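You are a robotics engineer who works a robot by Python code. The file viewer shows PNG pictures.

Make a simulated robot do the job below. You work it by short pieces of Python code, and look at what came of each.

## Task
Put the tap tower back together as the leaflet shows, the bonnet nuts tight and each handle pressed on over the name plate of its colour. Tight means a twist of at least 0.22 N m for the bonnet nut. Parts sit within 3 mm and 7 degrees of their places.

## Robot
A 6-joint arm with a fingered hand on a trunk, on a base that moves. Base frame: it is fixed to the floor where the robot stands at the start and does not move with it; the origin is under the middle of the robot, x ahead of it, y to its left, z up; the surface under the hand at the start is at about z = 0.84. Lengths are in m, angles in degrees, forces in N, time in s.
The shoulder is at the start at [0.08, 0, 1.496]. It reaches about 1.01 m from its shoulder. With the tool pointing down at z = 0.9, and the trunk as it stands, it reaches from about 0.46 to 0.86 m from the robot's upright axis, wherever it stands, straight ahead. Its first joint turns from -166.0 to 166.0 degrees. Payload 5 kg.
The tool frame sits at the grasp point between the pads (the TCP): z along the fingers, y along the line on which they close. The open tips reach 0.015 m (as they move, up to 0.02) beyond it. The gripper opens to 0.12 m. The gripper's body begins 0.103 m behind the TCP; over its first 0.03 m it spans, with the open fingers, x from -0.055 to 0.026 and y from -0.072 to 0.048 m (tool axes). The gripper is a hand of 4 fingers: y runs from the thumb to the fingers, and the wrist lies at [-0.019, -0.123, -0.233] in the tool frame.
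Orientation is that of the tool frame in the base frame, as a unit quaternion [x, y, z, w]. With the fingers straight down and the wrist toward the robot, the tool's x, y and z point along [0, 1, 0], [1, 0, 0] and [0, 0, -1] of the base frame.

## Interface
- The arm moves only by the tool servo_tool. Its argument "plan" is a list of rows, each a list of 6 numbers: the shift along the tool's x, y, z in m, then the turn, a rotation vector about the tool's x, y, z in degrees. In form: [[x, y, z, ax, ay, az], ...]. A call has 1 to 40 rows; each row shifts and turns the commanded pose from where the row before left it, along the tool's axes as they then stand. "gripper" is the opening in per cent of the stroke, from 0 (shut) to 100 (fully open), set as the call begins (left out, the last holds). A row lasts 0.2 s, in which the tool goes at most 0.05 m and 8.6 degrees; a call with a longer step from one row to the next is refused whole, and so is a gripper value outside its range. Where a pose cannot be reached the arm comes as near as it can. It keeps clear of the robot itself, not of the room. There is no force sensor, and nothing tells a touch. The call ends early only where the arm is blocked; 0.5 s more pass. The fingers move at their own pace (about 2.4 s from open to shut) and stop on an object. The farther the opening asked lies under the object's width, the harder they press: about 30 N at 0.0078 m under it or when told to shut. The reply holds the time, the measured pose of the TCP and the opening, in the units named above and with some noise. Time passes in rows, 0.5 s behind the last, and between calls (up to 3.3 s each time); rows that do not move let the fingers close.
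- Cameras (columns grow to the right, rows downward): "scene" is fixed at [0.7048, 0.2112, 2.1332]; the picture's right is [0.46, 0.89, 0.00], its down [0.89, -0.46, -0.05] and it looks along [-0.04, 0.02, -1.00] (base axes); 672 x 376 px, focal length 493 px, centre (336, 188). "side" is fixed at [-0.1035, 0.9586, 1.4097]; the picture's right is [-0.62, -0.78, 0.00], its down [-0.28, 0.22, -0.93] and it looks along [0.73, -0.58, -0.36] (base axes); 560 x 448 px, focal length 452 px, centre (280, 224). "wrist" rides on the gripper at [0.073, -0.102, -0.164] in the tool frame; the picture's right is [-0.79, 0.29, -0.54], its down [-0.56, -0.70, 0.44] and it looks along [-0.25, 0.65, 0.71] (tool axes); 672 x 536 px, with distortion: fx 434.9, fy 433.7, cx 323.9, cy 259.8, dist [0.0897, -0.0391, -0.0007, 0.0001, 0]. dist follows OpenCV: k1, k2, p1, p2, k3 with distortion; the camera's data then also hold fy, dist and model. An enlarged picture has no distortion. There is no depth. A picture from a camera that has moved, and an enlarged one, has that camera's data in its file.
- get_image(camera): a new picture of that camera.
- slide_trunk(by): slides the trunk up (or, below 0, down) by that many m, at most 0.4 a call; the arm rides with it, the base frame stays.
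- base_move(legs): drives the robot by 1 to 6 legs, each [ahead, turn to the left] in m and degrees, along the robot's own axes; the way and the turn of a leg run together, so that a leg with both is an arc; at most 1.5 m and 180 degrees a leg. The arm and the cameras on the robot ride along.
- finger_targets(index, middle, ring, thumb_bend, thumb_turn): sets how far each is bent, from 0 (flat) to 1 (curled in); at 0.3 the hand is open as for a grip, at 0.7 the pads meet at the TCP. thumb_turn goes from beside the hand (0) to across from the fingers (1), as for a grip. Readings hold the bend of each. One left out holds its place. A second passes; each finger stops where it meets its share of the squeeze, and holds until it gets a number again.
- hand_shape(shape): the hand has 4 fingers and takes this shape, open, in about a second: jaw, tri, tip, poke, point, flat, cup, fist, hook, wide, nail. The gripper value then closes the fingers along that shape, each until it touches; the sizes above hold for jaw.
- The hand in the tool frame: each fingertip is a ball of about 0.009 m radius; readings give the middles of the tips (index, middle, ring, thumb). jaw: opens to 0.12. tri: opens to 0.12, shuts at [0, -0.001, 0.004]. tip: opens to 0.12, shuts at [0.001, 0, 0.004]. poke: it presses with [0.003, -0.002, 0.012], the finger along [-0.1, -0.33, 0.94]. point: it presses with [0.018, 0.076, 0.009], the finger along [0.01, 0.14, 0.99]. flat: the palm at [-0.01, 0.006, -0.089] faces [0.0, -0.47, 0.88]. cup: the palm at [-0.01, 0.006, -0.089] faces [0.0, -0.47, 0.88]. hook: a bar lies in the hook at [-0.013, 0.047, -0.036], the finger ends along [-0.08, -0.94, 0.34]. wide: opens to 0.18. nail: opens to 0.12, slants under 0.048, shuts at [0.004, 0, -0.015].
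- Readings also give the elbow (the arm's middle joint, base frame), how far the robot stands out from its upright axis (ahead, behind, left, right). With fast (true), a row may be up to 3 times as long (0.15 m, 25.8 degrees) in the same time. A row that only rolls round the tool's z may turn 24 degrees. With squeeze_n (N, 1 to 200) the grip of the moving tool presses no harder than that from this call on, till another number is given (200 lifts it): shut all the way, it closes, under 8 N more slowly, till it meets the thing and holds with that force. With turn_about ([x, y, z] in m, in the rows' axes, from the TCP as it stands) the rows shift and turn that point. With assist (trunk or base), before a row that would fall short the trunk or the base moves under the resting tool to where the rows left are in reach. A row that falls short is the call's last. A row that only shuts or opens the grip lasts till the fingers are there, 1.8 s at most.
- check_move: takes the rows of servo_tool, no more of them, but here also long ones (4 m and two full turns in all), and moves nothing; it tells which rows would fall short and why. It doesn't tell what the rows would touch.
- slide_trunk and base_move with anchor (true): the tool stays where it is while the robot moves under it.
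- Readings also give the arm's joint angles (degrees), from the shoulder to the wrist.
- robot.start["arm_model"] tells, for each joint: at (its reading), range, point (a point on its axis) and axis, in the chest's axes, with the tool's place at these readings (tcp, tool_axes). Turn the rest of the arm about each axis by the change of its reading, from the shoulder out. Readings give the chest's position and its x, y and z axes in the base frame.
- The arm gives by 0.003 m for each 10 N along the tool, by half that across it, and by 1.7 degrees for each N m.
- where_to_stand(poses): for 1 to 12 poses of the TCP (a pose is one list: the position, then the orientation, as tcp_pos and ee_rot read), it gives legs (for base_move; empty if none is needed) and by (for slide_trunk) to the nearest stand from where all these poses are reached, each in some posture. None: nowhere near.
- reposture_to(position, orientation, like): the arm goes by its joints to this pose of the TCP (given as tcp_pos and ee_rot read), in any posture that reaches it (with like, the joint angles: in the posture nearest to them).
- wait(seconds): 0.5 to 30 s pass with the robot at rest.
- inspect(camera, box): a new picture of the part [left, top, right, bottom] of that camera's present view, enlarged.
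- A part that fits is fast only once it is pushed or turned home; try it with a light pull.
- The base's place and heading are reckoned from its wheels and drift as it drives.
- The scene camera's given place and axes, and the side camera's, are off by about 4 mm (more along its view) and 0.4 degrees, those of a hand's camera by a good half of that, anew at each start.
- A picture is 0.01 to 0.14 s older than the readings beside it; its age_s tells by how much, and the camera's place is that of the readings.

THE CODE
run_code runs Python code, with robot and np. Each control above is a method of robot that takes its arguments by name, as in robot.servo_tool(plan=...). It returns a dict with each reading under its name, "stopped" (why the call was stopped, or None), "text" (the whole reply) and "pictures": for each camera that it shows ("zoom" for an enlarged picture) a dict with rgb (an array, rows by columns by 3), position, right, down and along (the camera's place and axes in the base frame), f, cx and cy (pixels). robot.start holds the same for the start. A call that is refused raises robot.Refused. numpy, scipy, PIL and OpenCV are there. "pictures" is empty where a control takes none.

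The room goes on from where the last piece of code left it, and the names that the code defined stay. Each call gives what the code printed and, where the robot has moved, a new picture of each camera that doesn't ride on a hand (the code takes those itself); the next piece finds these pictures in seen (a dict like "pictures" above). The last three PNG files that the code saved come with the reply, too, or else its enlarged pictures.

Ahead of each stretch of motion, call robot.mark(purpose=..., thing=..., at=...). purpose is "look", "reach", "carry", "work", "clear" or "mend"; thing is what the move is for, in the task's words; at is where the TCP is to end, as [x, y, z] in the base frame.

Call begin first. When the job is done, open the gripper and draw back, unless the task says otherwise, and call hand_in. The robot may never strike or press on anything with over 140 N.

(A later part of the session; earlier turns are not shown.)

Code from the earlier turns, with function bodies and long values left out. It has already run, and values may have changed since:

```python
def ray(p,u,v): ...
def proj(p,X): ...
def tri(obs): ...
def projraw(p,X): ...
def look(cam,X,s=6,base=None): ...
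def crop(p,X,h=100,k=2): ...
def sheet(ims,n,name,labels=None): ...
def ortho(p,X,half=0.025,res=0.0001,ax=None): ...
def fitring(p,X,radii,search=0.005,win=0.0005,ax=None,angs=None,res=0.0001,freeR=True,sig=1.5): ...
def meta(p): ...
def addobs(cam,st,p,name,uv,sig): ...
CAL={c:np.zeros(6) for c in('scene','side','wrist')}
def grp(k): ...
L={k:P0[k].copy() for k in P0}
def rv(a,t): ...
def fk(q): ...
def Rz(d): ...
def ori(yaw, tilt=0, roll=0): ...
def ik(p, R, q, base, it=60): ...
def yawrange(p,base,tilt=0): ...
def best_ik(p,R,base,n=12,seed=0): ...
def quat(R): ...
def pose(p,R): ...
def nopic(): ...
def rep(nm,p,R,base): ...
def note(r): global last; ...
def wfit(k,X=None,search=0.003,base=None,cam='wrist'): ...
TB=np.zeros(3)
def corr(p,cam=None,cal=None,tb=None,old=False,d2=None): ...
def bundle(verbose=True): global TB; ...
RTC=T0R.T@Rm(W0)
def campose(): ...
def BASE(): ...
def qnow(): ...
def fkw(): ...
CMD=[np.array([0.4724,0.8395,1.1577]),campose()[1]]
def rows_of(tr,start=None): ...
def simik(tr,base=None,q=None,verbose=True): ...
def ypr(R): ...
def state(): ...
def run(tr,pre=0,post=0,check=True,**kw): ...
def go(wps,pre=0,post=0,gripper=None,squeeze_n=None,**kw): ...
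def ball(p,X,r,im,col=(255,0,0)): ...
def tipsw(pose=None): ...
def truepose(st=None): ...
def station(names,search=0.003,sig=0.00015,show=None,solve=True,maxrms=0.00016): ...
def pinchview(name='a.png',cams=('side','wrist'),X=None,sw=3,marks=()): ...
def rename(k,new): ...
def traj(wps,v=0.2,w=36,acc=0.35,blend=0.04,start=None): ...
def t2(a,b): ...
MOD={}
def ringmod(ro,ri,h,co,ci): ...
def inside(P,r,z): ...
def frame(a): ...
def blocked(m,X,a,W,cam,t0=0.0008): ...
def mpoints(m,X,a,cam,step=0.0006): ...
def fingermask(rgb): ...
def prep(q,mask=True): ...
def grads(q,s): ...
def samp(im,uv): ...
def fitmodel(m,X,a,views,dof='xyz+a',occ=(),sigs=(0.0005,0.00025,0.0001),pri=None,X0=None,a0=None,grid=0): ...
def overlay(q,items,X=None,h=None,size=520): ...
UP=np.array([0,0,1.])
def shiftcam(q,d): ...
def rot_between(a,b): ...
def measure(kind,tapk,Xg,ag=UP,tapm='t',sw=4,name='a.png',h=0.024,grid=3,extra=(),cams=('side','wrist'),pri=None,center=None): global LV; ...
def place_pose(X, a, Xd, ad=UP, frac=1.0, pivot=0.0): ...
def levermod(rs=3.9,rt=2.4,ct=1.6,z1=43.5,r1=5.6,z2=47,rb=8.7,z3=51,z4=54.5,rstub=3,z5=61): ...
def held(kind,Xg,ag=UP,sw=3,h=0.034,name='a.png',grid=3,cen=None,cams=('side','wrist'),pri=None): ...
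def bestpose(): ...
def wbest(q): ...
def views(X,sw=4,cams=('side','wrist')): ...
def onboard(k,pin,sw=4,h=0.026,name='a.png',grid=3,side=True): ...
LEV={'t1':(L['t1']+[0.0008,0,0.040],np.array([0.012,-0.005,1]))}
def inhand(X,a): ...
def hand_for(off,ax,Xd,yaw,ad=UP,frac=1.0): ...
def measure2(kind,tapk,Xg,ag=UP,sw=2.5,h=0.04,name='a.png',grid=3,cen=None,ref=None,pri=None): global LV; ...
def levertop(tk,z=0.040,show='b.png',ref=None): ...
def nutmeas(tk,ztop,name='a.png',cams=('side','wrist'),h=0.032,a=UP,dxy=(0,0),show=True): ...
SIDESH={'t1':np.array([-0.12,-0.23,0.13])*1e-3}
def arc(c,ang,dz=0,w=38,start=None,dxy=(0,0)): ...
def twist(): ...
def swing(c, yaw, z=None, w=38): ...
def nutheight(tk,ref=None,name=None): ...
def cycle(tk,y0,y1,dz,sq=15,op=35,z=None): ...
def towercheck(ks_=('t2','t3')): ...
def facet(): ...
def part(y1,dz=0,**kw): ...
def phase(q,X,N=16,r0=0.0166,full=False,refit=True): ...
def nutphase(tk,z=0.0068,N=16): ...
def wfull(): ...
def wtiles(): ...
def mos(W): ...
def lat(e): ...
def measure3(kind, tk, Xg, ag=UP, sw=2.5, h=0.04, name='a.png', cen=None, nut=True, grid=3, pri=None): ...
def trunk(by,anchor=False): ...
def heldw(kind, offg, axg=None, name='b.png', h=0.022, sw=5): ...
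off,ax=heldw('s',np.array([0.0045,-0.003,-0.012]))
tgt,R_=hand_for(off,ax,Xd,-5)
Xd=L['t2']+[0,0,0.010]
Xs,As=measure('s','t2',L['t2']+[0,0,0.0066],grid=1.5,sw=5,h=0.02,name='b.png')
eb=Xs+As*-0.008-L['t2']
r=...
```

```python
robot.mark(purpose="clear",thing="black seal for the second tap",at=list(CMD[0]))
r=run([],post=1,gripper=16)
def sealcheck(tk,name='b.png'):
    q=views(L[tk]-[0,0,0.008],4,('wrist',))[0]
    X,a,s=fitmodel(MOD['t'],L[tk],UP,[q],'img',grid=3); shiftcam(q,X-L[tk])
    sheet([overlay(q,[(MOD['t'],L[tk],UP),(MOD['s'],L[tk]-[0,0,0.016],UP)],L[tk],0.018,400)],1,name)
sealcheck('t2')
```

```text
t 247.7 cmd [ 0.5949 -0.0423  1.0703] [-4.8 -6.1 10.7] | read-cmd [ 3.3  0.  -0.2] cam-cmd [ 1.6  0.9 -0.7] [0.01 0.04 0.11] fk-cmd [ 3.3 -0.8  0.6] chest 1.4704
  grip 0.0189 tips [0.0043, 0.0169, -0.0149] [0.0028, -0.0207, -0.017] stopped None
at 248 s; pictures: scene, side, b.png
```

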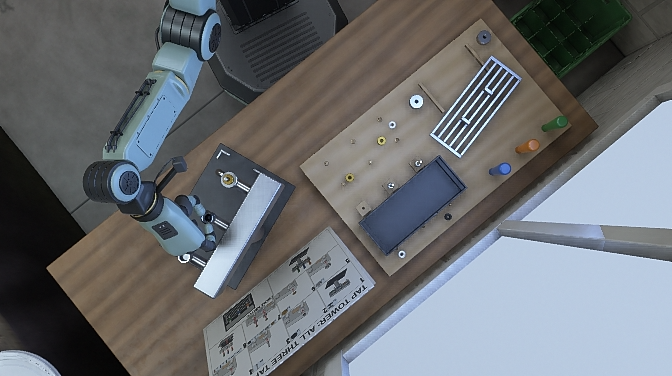

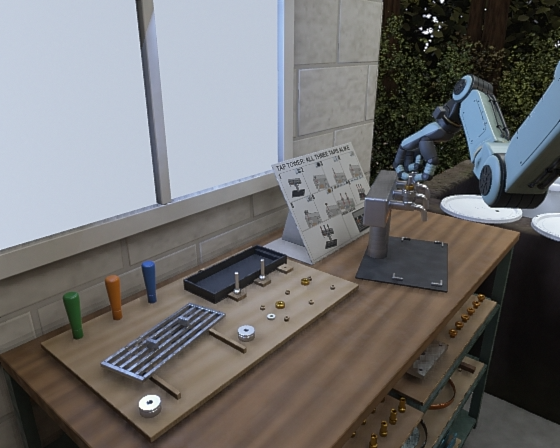

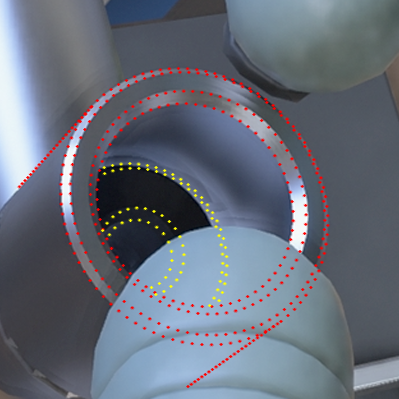

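```python
def leverpick(k,R_):
    V=views(L[k]-[0,0,0.028],3); X,a,s=fitmodel(MOD['lfull'],L[k],UP,V[1:],'xy',grid=3.5)
    p,R=bestpose(); c=p+R@PINL; e=X-c; print(k,'seen-L',((X-L[k])*1e3).round(2),'top-pinch',(e*1e3).round(2),'score',round(s,2))
    sheet([overlay(q,[(MOD['lfull'],X if q['cam']=='wrist' else L[k],UP)],L[k]-[0,0,0.022],0.04,480) for q in V],2,'a.png'); return e
PINL=np.array([0.0042,-0.001,-0.0157])
R_=ori(0); tgt=L['lB']-[0,0,0.0075]-R_@PINL-[0.001,0.0006,0]
robot.mark(purpose="reach",thing="lever for the second tap",at=list(tgt))
r=go([(CMD[0]+[0.005,0,0.068],ori(-3,-2,5),0.12),([0.66,0.16,1.14],R_),(tgt+[0,0,0.06],R_),(tgt,R_,0.05)],blend=[0.025,0.08,0.035,0])
e=leverpick('lB',R_)
```

```text
rows 23 ikerr 0.1 maxdq 4 limit margin 12 min elbow z 1.11 sv 0.142 q_end [ -2.  23.  77.  -1. -63.   2.]
t 252.8 cmd [0.7185 0.3634 0.8989] [ 0. -0.  0.] | read-cmd [0.2 1.5 0.5] cam-cmd [0.7 1.3 0.6] [-0.1  -0.01  0.35] fk-cmd [2.4 1.2 1.5] chest 1.4704
  grip 0.0201 tips [0.0042, 0.0189, -0.0148] [0.0026, -0.0208, -0.0175] stopped None
lB seen-L [ 1.14 -1.39  0.  ] top-pinch [ 0.98 -2.12  6.57] score 0.95
at 253 s; pictures: scene, side, a.png
```

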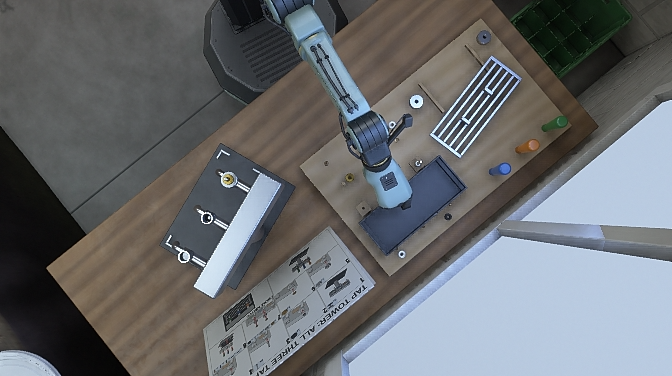

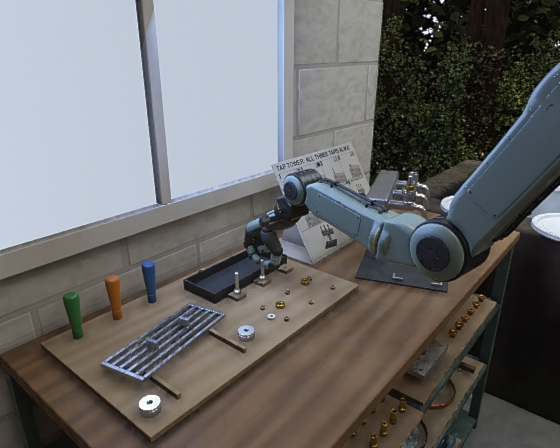

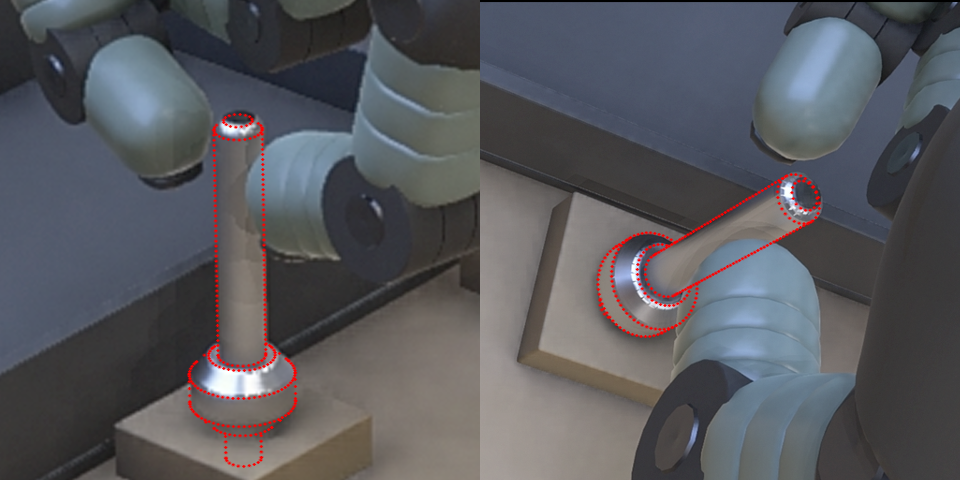

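```python
r=run([(CMD[0]+[0.0003,-0.0015,-0.0015],CMD[1])])
r=run([],post=1,gripper=0,squeeze_n=8)
robot.mark(purpose="carry",thing="lever for the second tap",at=[0.597,-0.042,1.09])
R_=ori(-3,4); off=np.array([0.005,-0.002,-0.025]); top=L['t2']+[0,0,0.074]; tgt=top-R_@off-[0.003,0.0005,0]
r=go([(CMD[0]+[0,0,0.045],CMD[1],0.05),([0.70,0.33,1.04],ori(0,1)),([0.645,0.15,1.15],R_),(tgt+[0,0,0.022],R_,0.18),(tgt,R_,0.05)],blend=[0.02,0.06,0.06,0.015,0],acc=0.25)
MOD['ls']=MOD['l']; MOD['L']=MOD['lfull']
Xl,Al=measure('L','t2',top,sw=2,h=0.052,center=L['t2']+[0,0,0.03])
```

```text
rows 1 ikerr 0.0 maxdq 0 limit margin 52 min elbow z 1.11 sv 0.143 q_end [ -1.  23.  77.  -1. -63.   2.]
t 253.2 cmd [0.7188 0.3619 0.8974] [ 0. -0.  0.] | read-cmd [-0.4  2.6  0.3] cam-cmd [0.1 1.7 0.5] [ 0.11 -0.12  0.07] fk-cmd [2.1 0.6 1.2] chest 1.4704
  grip 0.0201 tips [0.0042, 0.0189, -0.0148] [0.0026, -0.0208, -0.0175] stopped None
t 254.5 cmd [0.7188 0.3619 0.8974] [ 0. -0.  0.] | read-cmd [-0.4  2.6  0.3] cam-cmd [0.1 1.8 0.4] [ 0.09 -0.11  0.06] fk-cmd [2.2 1.9 1.2] chest 1.4703
  grip 0.0038 tips [0.0047, 0.009, -0.015] [0.0026, -0.0149, -0.0168] stopped None
rows 23 ikerr 0.1 maxdq 5 limit margin 14 min elbow z 1.11 sv 0.145 q_end [ 44.  35.  95.  25. -96. -30.]
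t 259.5 cmd [ 0.597  -0.0446  1.1252] [-3.  4.  0.] | read-cmd [ 1.2  0.4 -0.3] cam-cmd [ 0.6  0.4 -0.5] [0.18 0.34 0.35] fk-cmd [ 1.9 -0.1  1. ] chest 1.4704
  grip 0.0001 tips [0.0063, 0.0047, -0.0157] [0.0035, -0.0097, -0.0173] stopped None
shifts [array([-0.23, -0.27, -0.04]), array([ 0.98, -0.13,  1.05])] | top [ 1.78 -2.17 75.2 ] bottom [-0.03 -2.14 12.22] axis [ 0.029 -0.     1.   ] tilt 1.6 score 1.02
at 260 s; pictures: scene, side, a.png
```

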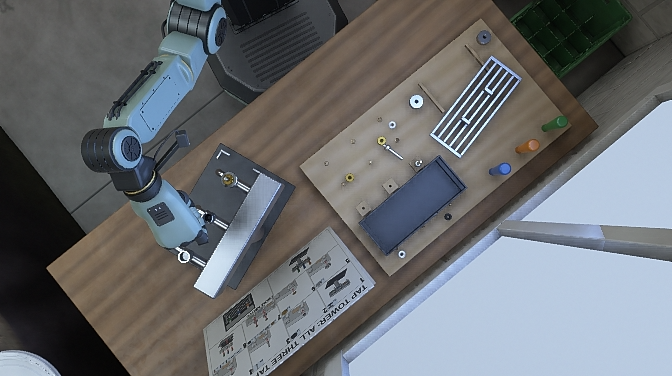

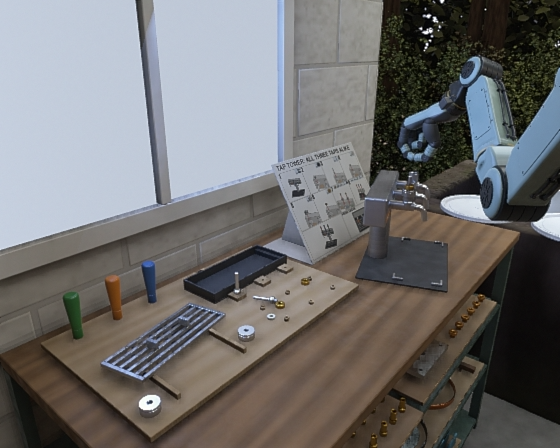

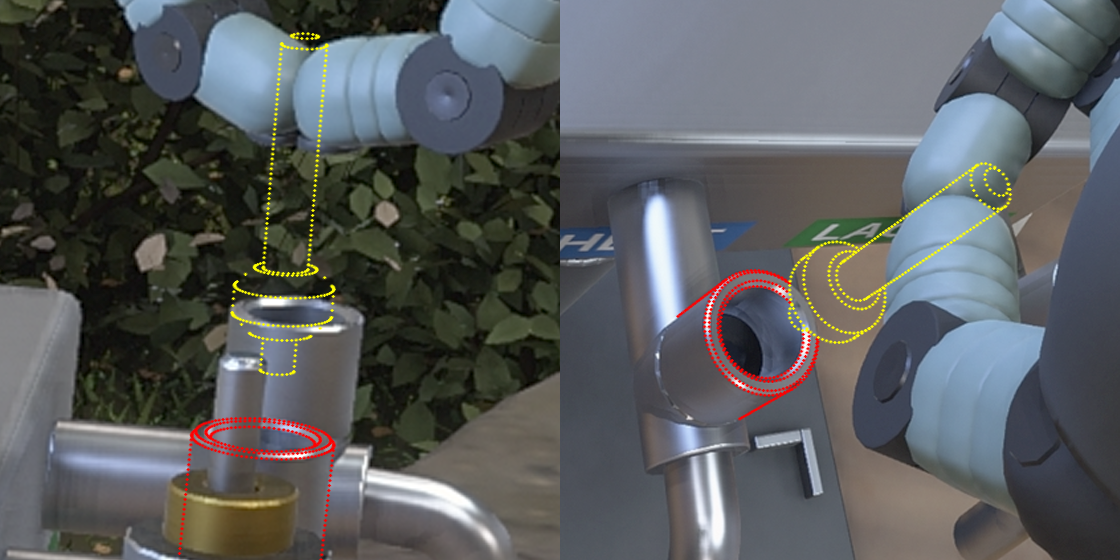

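```python
Xg=np.array([0.64,0.42,0.86])
a=corr(look('scene',Xg,s=5)); b=corr(look('side',Xg,s=5))
sheet([crop(a,Xg,180,1.8),crop(b,Xg,180,1.8)],2,'a.png')
QA,QB=crop(a,Xg,180,1.8),crop(b,Xg,180,1.8)
for k in ['cA','cB','wB','nutB','lA']:
    f=wfit(k,cam='scene',search=0.006); print(k,((f['X']-L[k])*1e3).round(2),round(f['rms']*1e3,2))
```

```text
cA [-0.19  0.07  0.  ] 0.04
cB [-0.03  0.02  0.  ] 0.03
wB [ 0.04 -0.02  0.  ] 0.08
nutB [0.02 0.01 0.  ] 0.07
lA [-0.01  0.02  0.  ] 0.05
at 260 s; pictures: a.png
```

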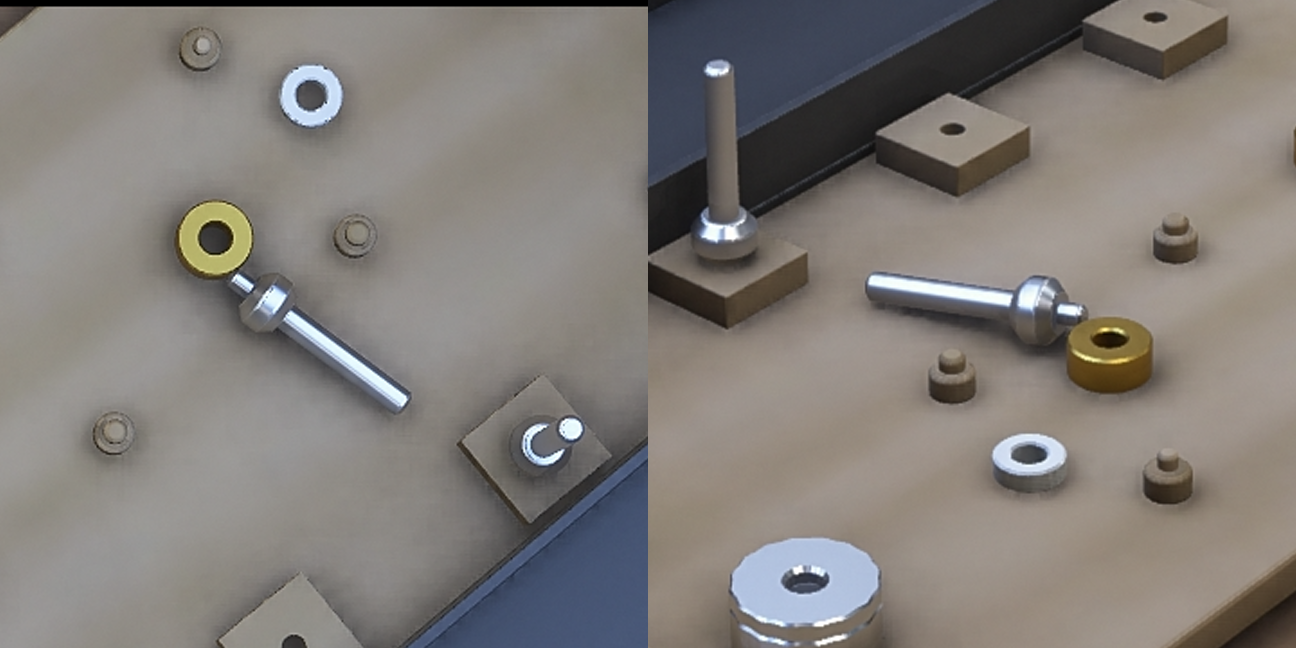

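```python
R_=ori(0); tgt=L['lA']-[0,0,0.010]-R_@PINL-[0.0008,0.0018,0.0005]
robot.mark(purpose="mend",thing="lever for the second tap",at=list(tgt))
r=go([(CMD[0]+[0.03,0.09,0.02],ori(-2,2)),([0.66,0.25,1.13],R_),(tgt+[0,0,0.06],R_),(tgt,R_,0.05)],blend=[0.04,0.08,0.035,0],gripper=16)
e=leverpick('lA',R_)
```

```text
rows 23 ikerr 0.1 maxdq 4 limit margin 13 min elbow z 1.11 sv 0.144 q_end [-11.  22.  78.  -8. -64.  13.]
t 264.5 cmd [0.7003 0.4503 0.8959] [ 0. -0.  0.] | read-cmd [ 2.   1.  -0.1] cam-cmd [ 1.  -0.5  0.1] [-0.   -0.06  0.36] fk-cmd [1.6 0.9 0.1] chest 1.4704
  grip 0.0175 tips [0.0035, 0.0191, -0.0145] [0.0035, -0.0194, -0.0157] stopped None
lA seen-L [ 0.79 -1.34  0.  ] top-pinch [ 0.07 -0.04 10.46] score 0.94
at 265 s; pictures: scene, side, a.png
```

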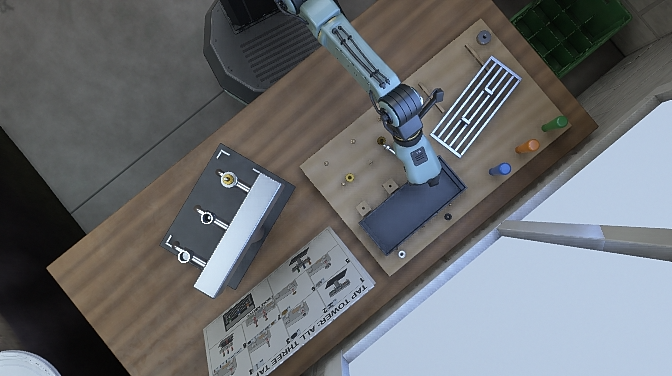

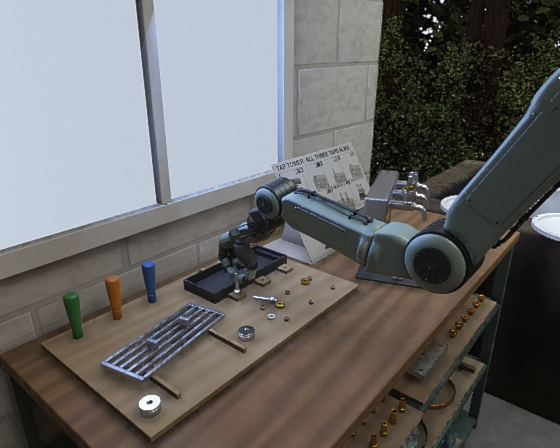

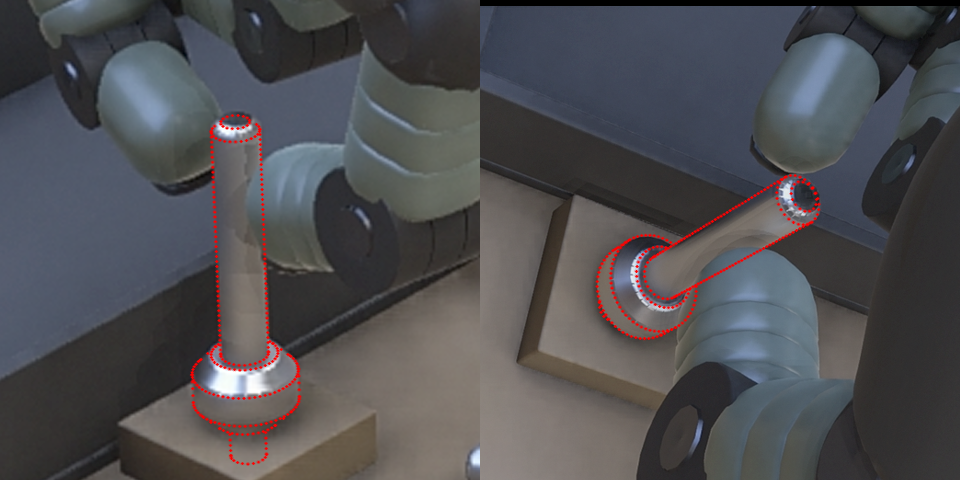

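```python
r=run([],post=4,gripper=0,squeeze_n=8)
r=go([(CMD[0]+[0,0,0.022],CMD[1])],v=0.03)
Xl,Al=held('L',L['lA']+[0,0,0.022],h=0.04,sw=2.5)
```

```text
t 266.6 cmd [0.7003 0.4503 0.8959] [ 0. -0.  0.] | read-cmd [2.  0.9 0.1] cam-cmd [ 1.  -0.5  0.3] [-0.   -0.12  0.35] fk-cmd [2.  0.9 0.9] chest 1.4704
  grip 0.0029 tips [0.0051, 0.0098, -0.0146] [0.0026, -0.0121, -0.0172] stopped None
rows 5 ikerr 0.0 maxdq 1 limit margin 48 min elbow z 1.11 sv 0.145 q_end [-11.  22.  81.  -8. -67.  12.]
t 268.1 cmd [0.7003 0.4503 0.9179] [ 0. -0.  0.] | read-cmd [-0.7  1.  -0.4] cam-cmd [ 1.   0.3 -1.1] [ 0.05 -0.09  0.48] fk-cmd [1.1 0.9 0.3] chest 1.4704
  grip 0.0 tips [0.006, 0.0056, -0.0158] [0.0038, -0.0092, -0.0185] stopped None
held [0.7027 0.4536 0.946 ] d [ 2.6 -2.7  1.9] axis [-0.01  -0.026  1.   ] tilt 1.6 tool [ 0.003   0.0015 -0.0292] score 0.75
at 268 s; pictures: scene, side, a.png
```

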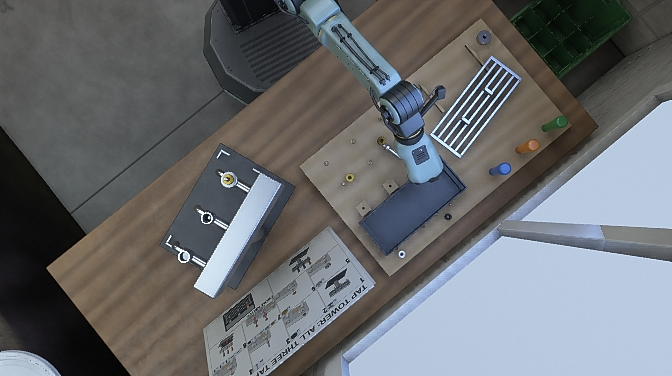

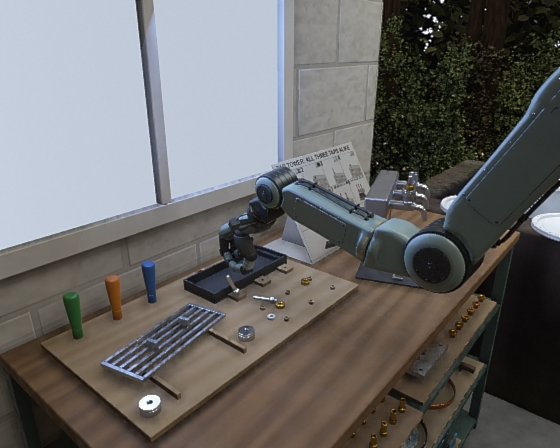

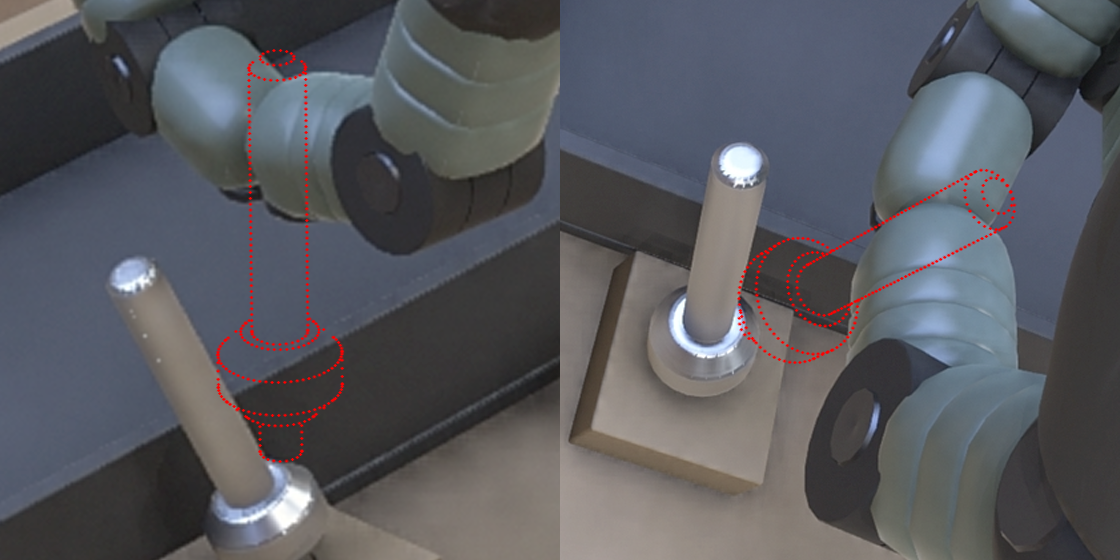

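```python
V=views(L['lA']-[0,0,0.028],3)
def px_from_overlay(q,cen,h,size,u,v):
    hp=h*q['f']/((cen-q['position'])@q['along']); c=proj(q,cen); return c+(np.array([u,v])-size/2)*hp/(size/2)
cen=L['lA']+[0,0,0.022]+UP*(-0.063/2); V2=views(cen,2.5)
top,_=tri([(V2[0],*px_from_overlay(V2[0],cen,0.04,560,130,268)),(V2[1],*px_from_overlay(V2[1],cen,0.04,560,180,160))])
ballc,_=tri([(V2[0],*px_from_overlay(V2[0],cen,0.04,560,251,490)),(V2[1],*px_from_overlay(V2[1],cen,0.04,560,147,325))])
a=(top-ballc)/np.linalg.norm(top-ballc); print(top,ballc,np.linalg.norm(top-ballc),a)
X,a,s=fitmodel(MOD['L'],top,a,V,'xyz+a',grid=1.5); print(X,a,np.degrees(np.arccos(a[2])),np.degrees(np.arctan2(a[1],a[0])),s,'bottom',X-a*0.063,'was',L['lA']-[0,0,0.063])
XlA,AlA=X,a
ims=[overlay(q,[(MOD['L'],X,a)],X-a*0.03,0.04,480) for q in V]
T=tipsw(bestpose()); q=views((T[0]+T[3])/2,4,('wrist',))[0]; q=crop(q,(T[0]+T[3])/2,240,1); im=(255*(q['rgb']/255.)**0.7).astype(np.uint8)
for t in (T[0],T[3]): ball(q,t,0.008,im)
ims.append(im); sheet(ims,3,'a.png')
```

```text
[0.7018 0.4798 0.9215] [0.7    0.4621 0.8806] 0.044594367118804726 [0.0419 0.3963 0.9172]
[0.7032 0.4792 0.9202] [0.052  0.3946 0.9174] 23.456024077474755 82.49882880715522 2.235558714203842 bottom [0.6999 0.4543 0.8624] was [0.7001 0.4563 0.8591]
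at 268 s; pictures: a.png
```

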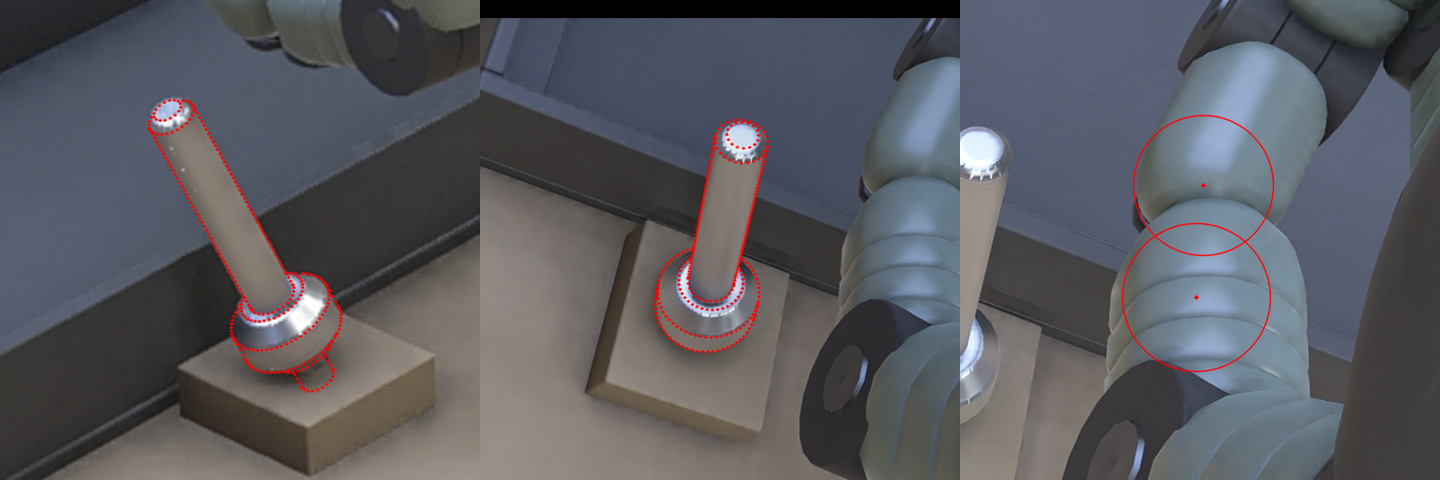

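```python
R_=ori(-88,0,7); THB=np.array([0.002,-0.0238,-0.016]); lean=np.array([np.cos(np.radians(82.5)),np.sin(np.radians(82.5)),0]); piv=np.array([0.7001,0.4563,0])
th0=piv+lean*0.042+[0,0,0.9085]; tgt=th0-R_@THB; print(tgt)
b=list(BASE()); b[3]-=0.06; rep('low',np.r_[piv[:2],0.865],R_,b); rep('here',tgt,R_,b)
robot.mark(purpose="mend",thing="lever for the second tap",at=list(tgt))
r=go([(CMD[0]+[0,0,0.035],ori(-10,0,1),0.1),(tgt+[0,0,0.08],R_)],blend=0.025,gripper=24)
trunk(-0.06)
V=views(XlA-AlA*0.02,2.5); X,a,s=fitmodel(MOD['L'],XlA,AlA,V[1:],'xy',grid=3); p,R=bestpose(); print('seen-known',(X-XlA)*1e3,s,'thumb err',(p+R@THB-th0)*1e3)
ims=[overlay(q,[(MOD['L'],X if q['cam']=='wrist' else XlA,AlA)],XlA-AlA*0.015,0.05,520) for q in V]; sheet(ims,2,'a.png')
```

```text
[0.7064 0.4742 0.8924]
low 1.4103999999999999 (array([-23.,  42.,  48., -37., -97., 111.]), 'elbow', array([0.34, 0.44, 1.13]), 'sv', np.float64(0.075))
here 1.4103999999999999 (array([ -24.,   45.,   48.,  -37., -100.,  111.]), 'elbow', array([0.34, 0.45, 1.15]), 'sv', np.float64(0.075))
rows 15 ikerr 0.0 maxdq 8 limit margin 12 min elbow z 1.11 sv 0.082 q_end [ -24.   44.   51.  -37. -103.  109.]
t 271.4 cmd [0.7064 0.4742 0.9724] [-88.  -0.   7.] | read-cmd [-1.8  1.8  0.7] cam-cmd [-0.3  0.8  0.1] [ 0.3  -0.09  0.16] fk-cmd [1.3 0.7 1.3] chest 1.4704
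  grip 0.0287 tips [0.0039, 0.0239, -0.0148] [0.0033, -0.0247, -0.0171] stopped None
t 272.7 cmd [0.7064 0.4742 0.9116] [-88.  -0.   7.] | read-cmd [-0.6  1.8  0.8] cam-cmd [-0.5  0.8  0.7] [0.23 0.06 0.14] fk-cmd [-0.9  1.1  0.7] chest 1.4096
  grip 0.0287 tips [0.0039, 0.0239, -0.0148] [0.0033, -0.0247, -0.0171] stopped None
seen-known [-2.9543 -0.1359  0.    ] 0.7336595367327549 thumb err [-0.737   1.1536 20.0476]
at 273 s; pictures: scene, side, a.png
```

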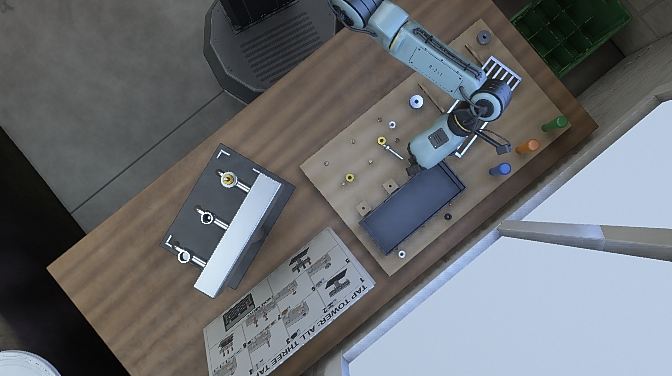

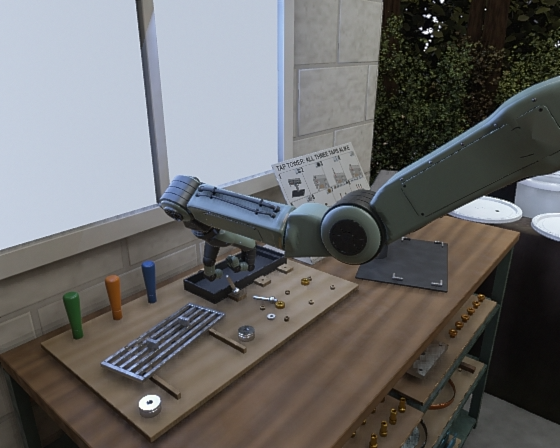

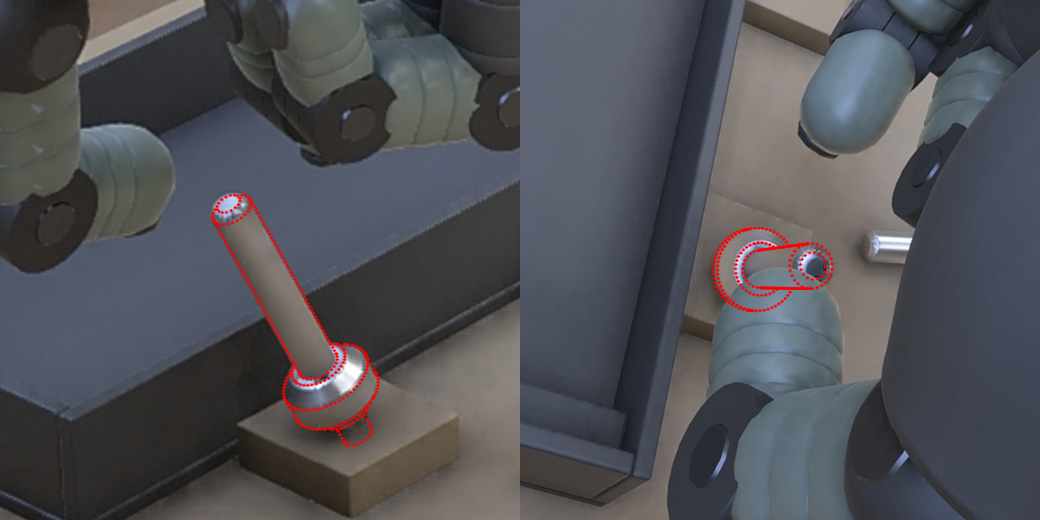

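```python
dat=[(40,0.69,0.55),(40,1.06,1.06),(-10,0.28,-0.63),(-10,0.4,-0.94),(-48,-2.2,-0.8),(-48,-1.45,-1.97),(0,1.14,-1.39),(0,0.79,-1.34),(-88,-2.6,-0.6)]
A=[];bb=[]
for y,rx,ry in dat:
    c_,s_=np.cos(np.radians(y)),np.sin(np.radians(y)); A+=[[c_,-s_,1,0],[s_,c_,0,1]]; bb+=[rx,ry]
sol,res,_,_=np.linalg.lstsq(np.array(A),np.array(bb),rcond=None); print(sol,np.sqrt(res/14))
CAL_OLD={k:v.copy() for k,v in CAL.items()}
dt=np.array([-sol[1],-sol[0],0])*1e-3   # tool axes
CAL['wrist'][:3]+=RTC.T@dt; print(dt,CAL['wrist'][:3])
ROFF=np.array([sol[2],sol[3],0])*1e-3
for k in ['cB','cA','wB']:
    try:
        V=views(L[k],4,('wrist',)); X,a,s=fitmodel(MOD[k[0]],L[k],UP,V,'xy',grid=3); print(k,(X-L[k])*1e3,s)
    except Exception as ex: print(k,ex)
T=tipsw(bestpose()); q=views((T[0]+T[3])/2,3,('wrist',))[0]; q=crop(q,(T[0]+T[3])/2,260,1); im=(255*(q['rgb']/255.)**0.7).astype(np.uint8)
ball(q,T[0],0.0085,im); ball(q,T[3],0.0105,im); sheet([im],1,'a.png')
```

```text
[ 1.6582 -1.8036 -1.1666  0.9895] [0.4927]
[ 0.0018 -0.0017  0.    ] [-0.0029  0.0007 -0.0061]
cB [2.5266 1.9822 0.    ] 0.39329952839373217
cA [-2.7384  3.1371  0.    ] 0.18394096239782332
wB [-1.4493  0.5101  0.    ] 0.45644626777129227
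at 273 s; pictures: a.png
```

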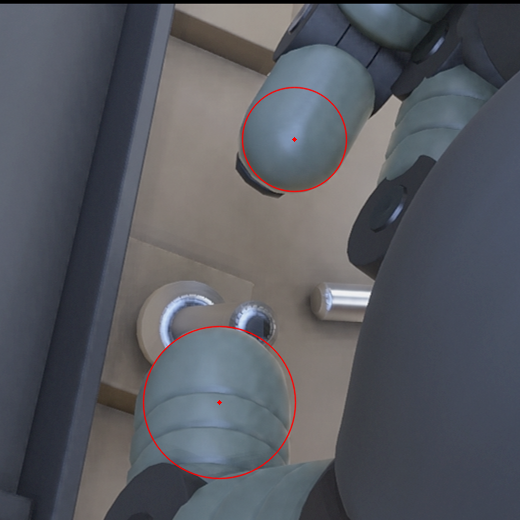

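```python
for k in L: L[k]=L[k]+ROFF
TB[:2]+=ROFF[:2]; LEV['t1']=(LEV['t1'][0]+ROFF,LEV['t1'][1]); piv=np.r_[L['lA'][:2],0]
V=views(XlA-AlA*0.02,2.5); X,a,s=fitmodel(MOD['L'],XlA+ROFF,AlA,V,'xyz+a',grid=1.5); print(X,a,s,'bottom',X-0.063*a,piv)
lean=np.r_[a[:2]/np.linalg.norm(a[:2]),0]; THB=np.array([0.0036,-0.0247,-0.017])
p,R=bestpose(); d=p-CMD[0]
th0=piv+lean*0.041+[0,0,0.9085]; th1=piv+lean*0.0115+[0,0,0.9085]
print('shaft at thumb height, lateral',np.cross(lean,X-a*(X[2]-0.9085)/a[2]-piv)[2]*1e3)
r=go([(th0-R_@THB-d,R_,0.04),(th1-R_@THB-d,R_,0.018)],blend=0.003)
V=views(L['lA']-[0,0,0.02],2.5); X,a,s=fitmodel(MOD['L'],L['lA'],UP,V,'xyz+a',grid=2.25); print((X-L['lA'])*1e3,a,s)
sheet([overlay(q,[(MOD['L'],X,a)],L['lA']-[0,0,0.02],0.05,520) for q in V],2,'a.png')
```

```text
[0.7025 0.4806 0.9203] [0.0655 0.394  0.9168] 1.9229825262321656 bottom [0.6984 0.4558 0.8625] [0.6989 0.4573 0.    ]
shaft at thumb height, lateral 0.24556330878253022
rows 11 ikerr 0.1 maxdq 2 limit margin 14 min elbow z 1.13 sv 0.075 q_end [ -21.   41.   54.  -38. -101.  107.]
t 275.2 cmd [0.7008 0.4426 0.8905] [-88.  -0.   7.] | read-cmd [0.4 1.4 0.8] cam-cmd [0.6 0.7 1.2] [0.33 0.08 0.24] fk-cmd [-0.7  1.9  0.3] chest 1.4096
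  grip 0.0287 tips [0.0039, 0.0239, -0.0148] [0.0033, -0.0247, -0.0171] stopped None
[-0.8593  3.8142 -3.5204] [0.0536 0.0354 0.9979] 1.1965096863675715
at 275 s; pictures: scene, side, a.png
```

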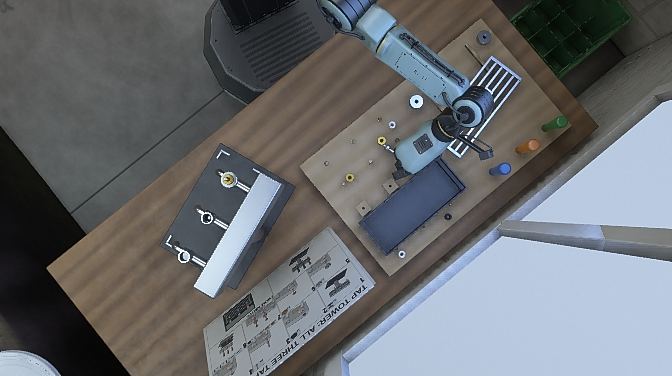

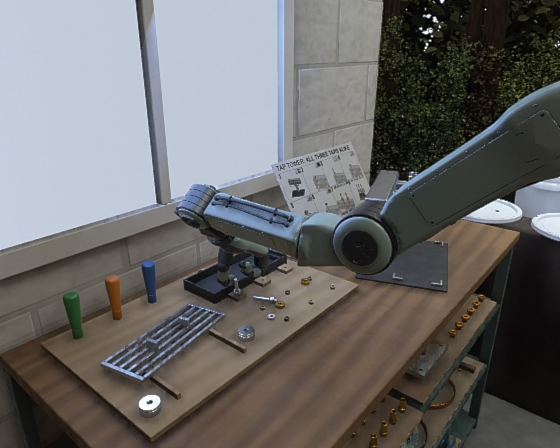

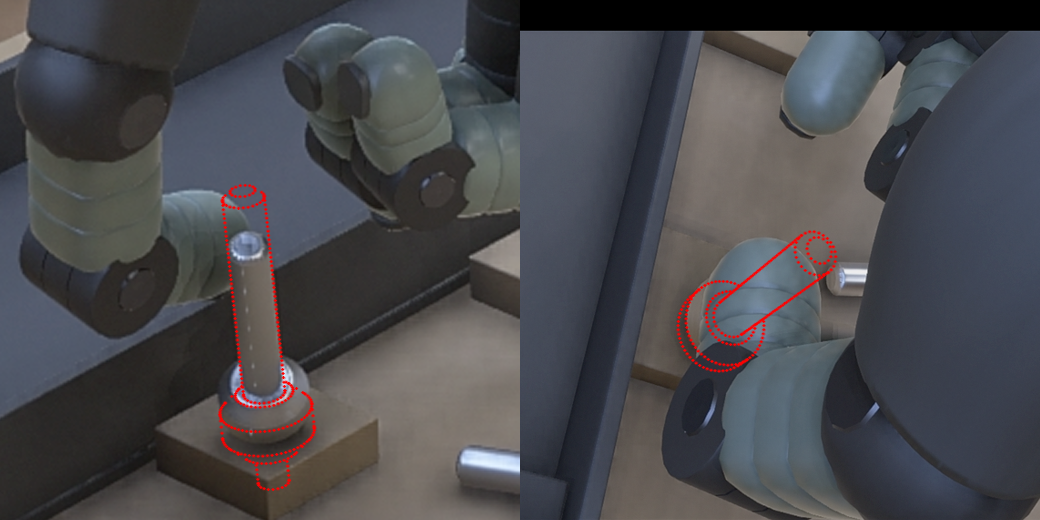

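```python
cen=L['lA']-[0,0,0.02]; o,d=ray(V[0],*px_from_overlay(V[0],cen,0.05,520,246,243)); pv=np.r_[L['lA'][:2],0.8657]
bq=(o-pv)@d; t=-bq-np.sqrt(bq*bq-((o-pv)@(o-pv)-0.0595**2)); top=o+d*t; a=(top-pv)/0.0595; print(top,a,np.degrees(np.arccos(a[2])),np.degrees(np.arctan2(a[1],a[0])))
X,a2,s=fitmodel(MOD['L'],top,a,V[:1],'xyz+a',pri=(0.001,0.05)); print(X,a2,np.degrees(np.arccos(a2[2])),np.degrees(np.arctan2(a2[1],a2[0])),s)
XlA,AlA=X,a2
p,R=bestpose(); print('top in tool',R.T@(X-p),'ball in tool',R.T@(X-0.0497*a2-p))
sheet([overlay(V[0],[(MOD['L'],X,a2)],cen,0.04,520)],1,'a.png')
```

```text
[0.6787 0.4729 0.9195] [-0.3386  0.2632  0.9034] 25.394492823008292 142.13503443088928
[0.6788 0.4724 0.9198] [-0.3249  0.2484  0.9125] 24.141731070801708 142.60739435440107 1.120577556079171
top in tool [-0.0173 -0.0294 -0.0308] ball in tool [-0.0073 -0.0162  0.0161]
at 275 s; pictures: a.png
```

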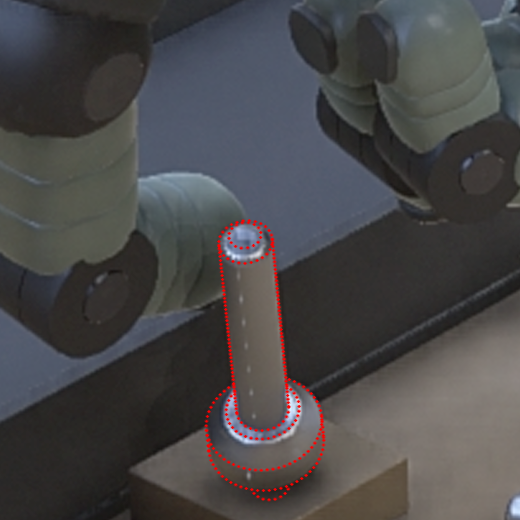

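```python
def R_axis(a,yaw,roll=0): return rot_between(UP,a)@ori(yaw,0,roll)
R_=R_axis(AlA,-88,2); print(ypr(R_)); PINB=np.array([0.0038,-0.001,-0.0157])
p,R=bestpose(); d=p-CMD[0]
tgt=XlA+AlA*0.012-R_@PINB-d
r=go([(CMD[0]+[0.002,0.001,0.03],CMD[1],0.06),(tgt,R_,0.08)],blend=0.02)
V=views(XlA-AlA*0.025,2.5); X,a,s=fitmodel(MOD['L'],XlA,AlA,V,'xyz+a',grid=2.25); print(X,a,np.degrees(np.arccos(a[2])),np.degrees(np.arctan2(a[1],a[0])),s,'pivot',X-0.0595*a)
p,R=bestpose(); print('top in tool',R.T@(X-p),'ball in tool',R.T@(X-0.0497*a-p))
sheet([overlay(q,[(MOD['L'],X,a)],XlA-AlA*0.02,0.05,520) for q in V],2,'a.png')
```

```text
[-90.5459  15.044   21.1047]
rows 8 ikerr 0.1 maxdq 5 limit margin 11 min elbow z 1.10 sv 0.090 q_end [ -31.   35.   59.  -56. -102.  118.]
t 277.3 cmd [0.6769 0.4689 0.9148] [-90.5  15.   21.1] | read-cmd [0.5 2.4 2.2] cam-cmd [-0.7  2.1  2.2] [0.37 0.04 0.41] fk-cmd [-1.   1.5  0.4] chest 1.4096
  grip 0.0287 tips [0.0039, 0.0239, -0.0148] [0.0033, -0.0247, -0.0171] stopped None
[0.6776 0.4728 0.9194] [-0.3547  0.2558  0.8993] 25.933584421044117 144.2081890340255 2.1298844023906174 pivot [0.6987 0.4576 0.8659]
top in tool [ 0.0023 -0.0011 -0.0028] ball in tool [ 0.002  -0.0003  0.0469]
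at 277 s; pictures: scene, side, a.png
```

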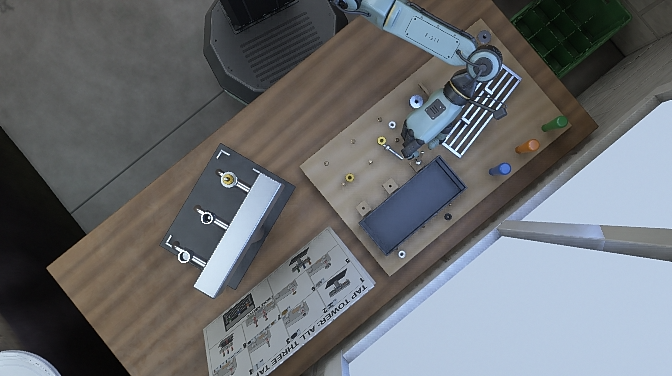

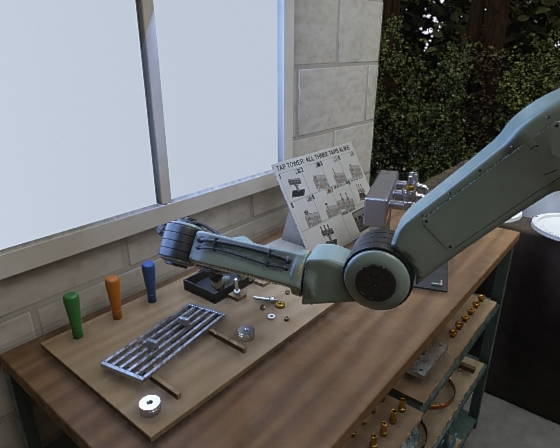

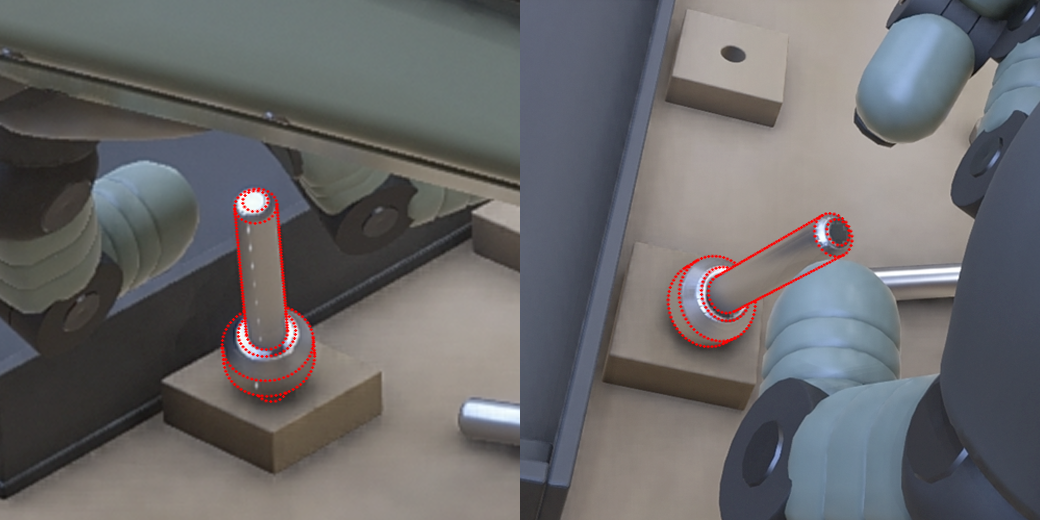

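```python
XlA,AlA=X,a
R_=ori(-90,9.5,24); BALL=np.array([0.0038,-0.001,-0.0078]); bc=X-0.0497*a; p,R=bestpose(); d=p-CMD[0]
tgt=bc-R_@BALL-d
r=go([(tgt+a*0.03,R_,0.05),(tgt,R_,0.03)],blend=0.01); print(r['chest axes'][0])
V=views(XlA-AlA*0.03,3); X,a,s=fitmodel(MOD['L'],XlA,AlA,V[1:],'xy',grid=2.25); print((X-XlA)*1e3,s)
p,R=bestpose(); print('top in tool',R.T@(X-p),'ball in tool',R.T@(X-0.0497*a-p))
sheet([overlay(q,[(MOD['L'],X if q['cam']=='wrist' else XlA,a)],XlA-AlA*0.035,0.04,520) for q in V],2,'a.png')
```

```text
rows 9 ikerr 0.1 maxdq 2 limit margin 14 min elbow z 1.09 sv 0.088 q_end [-28.  34.  55. -52. -92. 124.]
t 279.4 cmd [0.6954 0.4558 0.8648] [-90.    9.5  24. ] | read-cmd [-1.5  1.9  1.1] cam-cmd [-0.2  0.8  1.9] [-0.19  0.04  0.08] fk-cmd [-2.1  1.3  1. ] chest 1.4096
  grip 0.0287 tips [0.0039, 0.0239, -0.0148] [0.0033, -0.0247, -0.0171] stopped None
[0.9999, 0.011, -0.0002]
[0.2044 0.1453 0.    ] 1.0319681407310288
top in tool [ 0.0076 -0.0067 -0.057 ] ball in tool [ 0.0049 -0.0017 -0.0076]
at 279 s; pictures: scene, side, a.png
```

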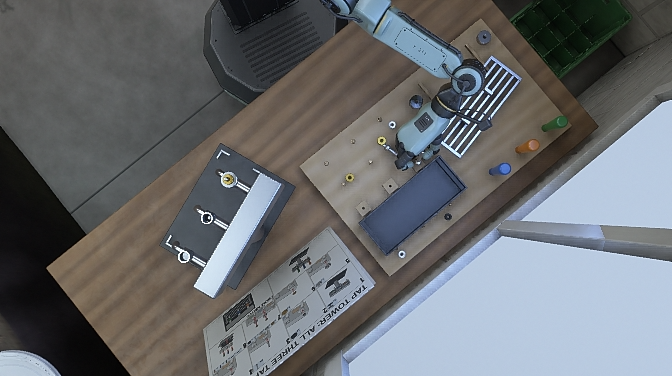

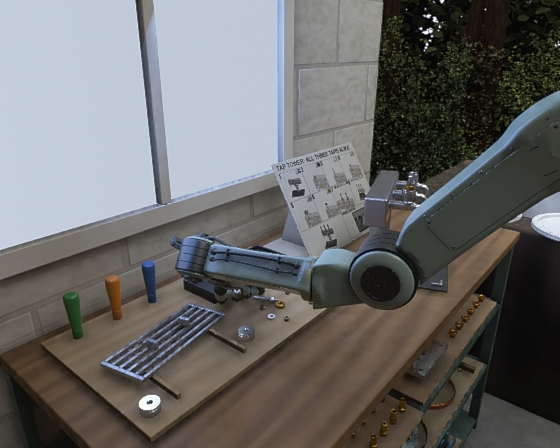

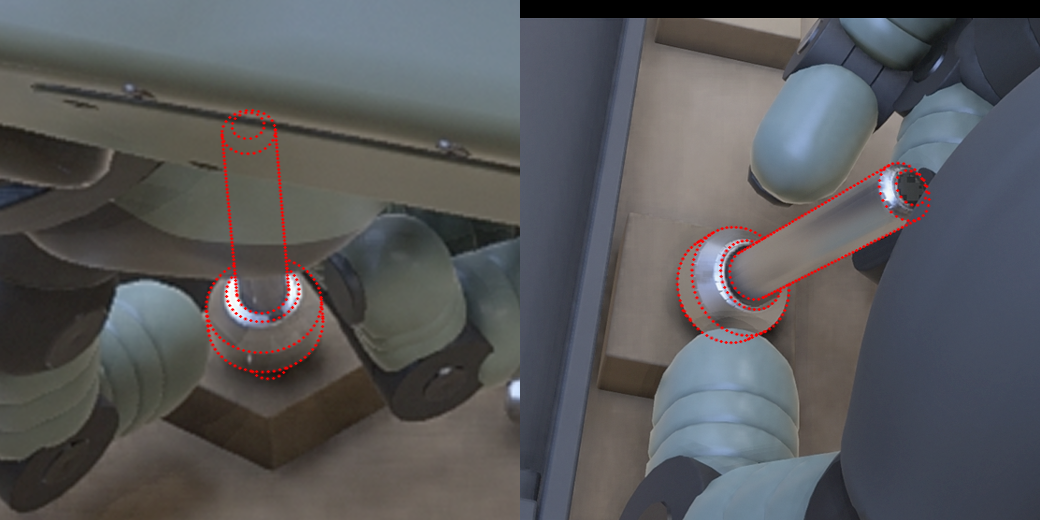

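```python
r=run([(CMD[0]+CMD[1]@[0.0012,-0.0003,0],CMD[1])])
r=run([],post=2,gripper=0,squeeze_n=6)
def leverheld(Xg,ag,name='a.png',cams=('wrist',),grid=2.25):
    V=views(Xg-ag*0.032,3,cams); X,a,s=fitmodel(MOD['L'],Xg,ag,V,'xyz+a',grid=grid,pri=(0.003,0.3))
    p,R=bestpose(); print('top in tool',(R.T@(X-p)).round(4),'ball in tool',(R.T@(X-0.0497*a-p)).round(4),'axis tool',(R.T@a).round(3),'world',a.round(3),round(s,2))
    sheet([overlay(q,[(MOD['L'],X,a)],X-a*0.035,0.038,520) for q in V],len(V),name); return X,a
XlA,AlA=leverheld(XlA,AlA)
```

```text
rows 1 ikerr 0.0 maxdq 1 limit margin 23 min elbow z 1.09 sv 0.088 q_end [-28.  34.  54. -52. -92. 124.]
t 279.8 cmd [0.6965 0.4561 0.8652] [-90.    9.5  24. ] | read-cmd [-0.7 -0.3  0.5] cam-cmd [-0.9  0.5  1.1] [-0.15 -0.02  0.09] fk-cmd [-2.   0.4  0.3] chest 1.4096
  grip 0.0287 tips [0.0039, 0.0239, -0.0148] [0.0033, -0.0247, -0.0171] stopped None
t 281.7 cmd [0.6965 0.4561 0.8652] [-90.    9.5  24. ] | read-cmd [-0.7  0.1  1.9] cam-cmd [-2.1 -0.4  2.6] [-0.23  0.02 -0.05] fk-cmd [-2.3 -0.2  0.8] chest 1.4096
  grip 0.0093 tips [0.0054, 0.0127, -0.0141] [0.0025, -0.0174, -0.0159] stopped None
top in tool [ 0.0074 -0.0076 -0.0547] ball in tool [ 0.0033 -0.002  -0.0055] axis tool [ 0.081 -0.114 -0.99 ] world [-0.328  0.271  0.905] 1.01
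at 282 s; pictures: scene, side, a.png
```

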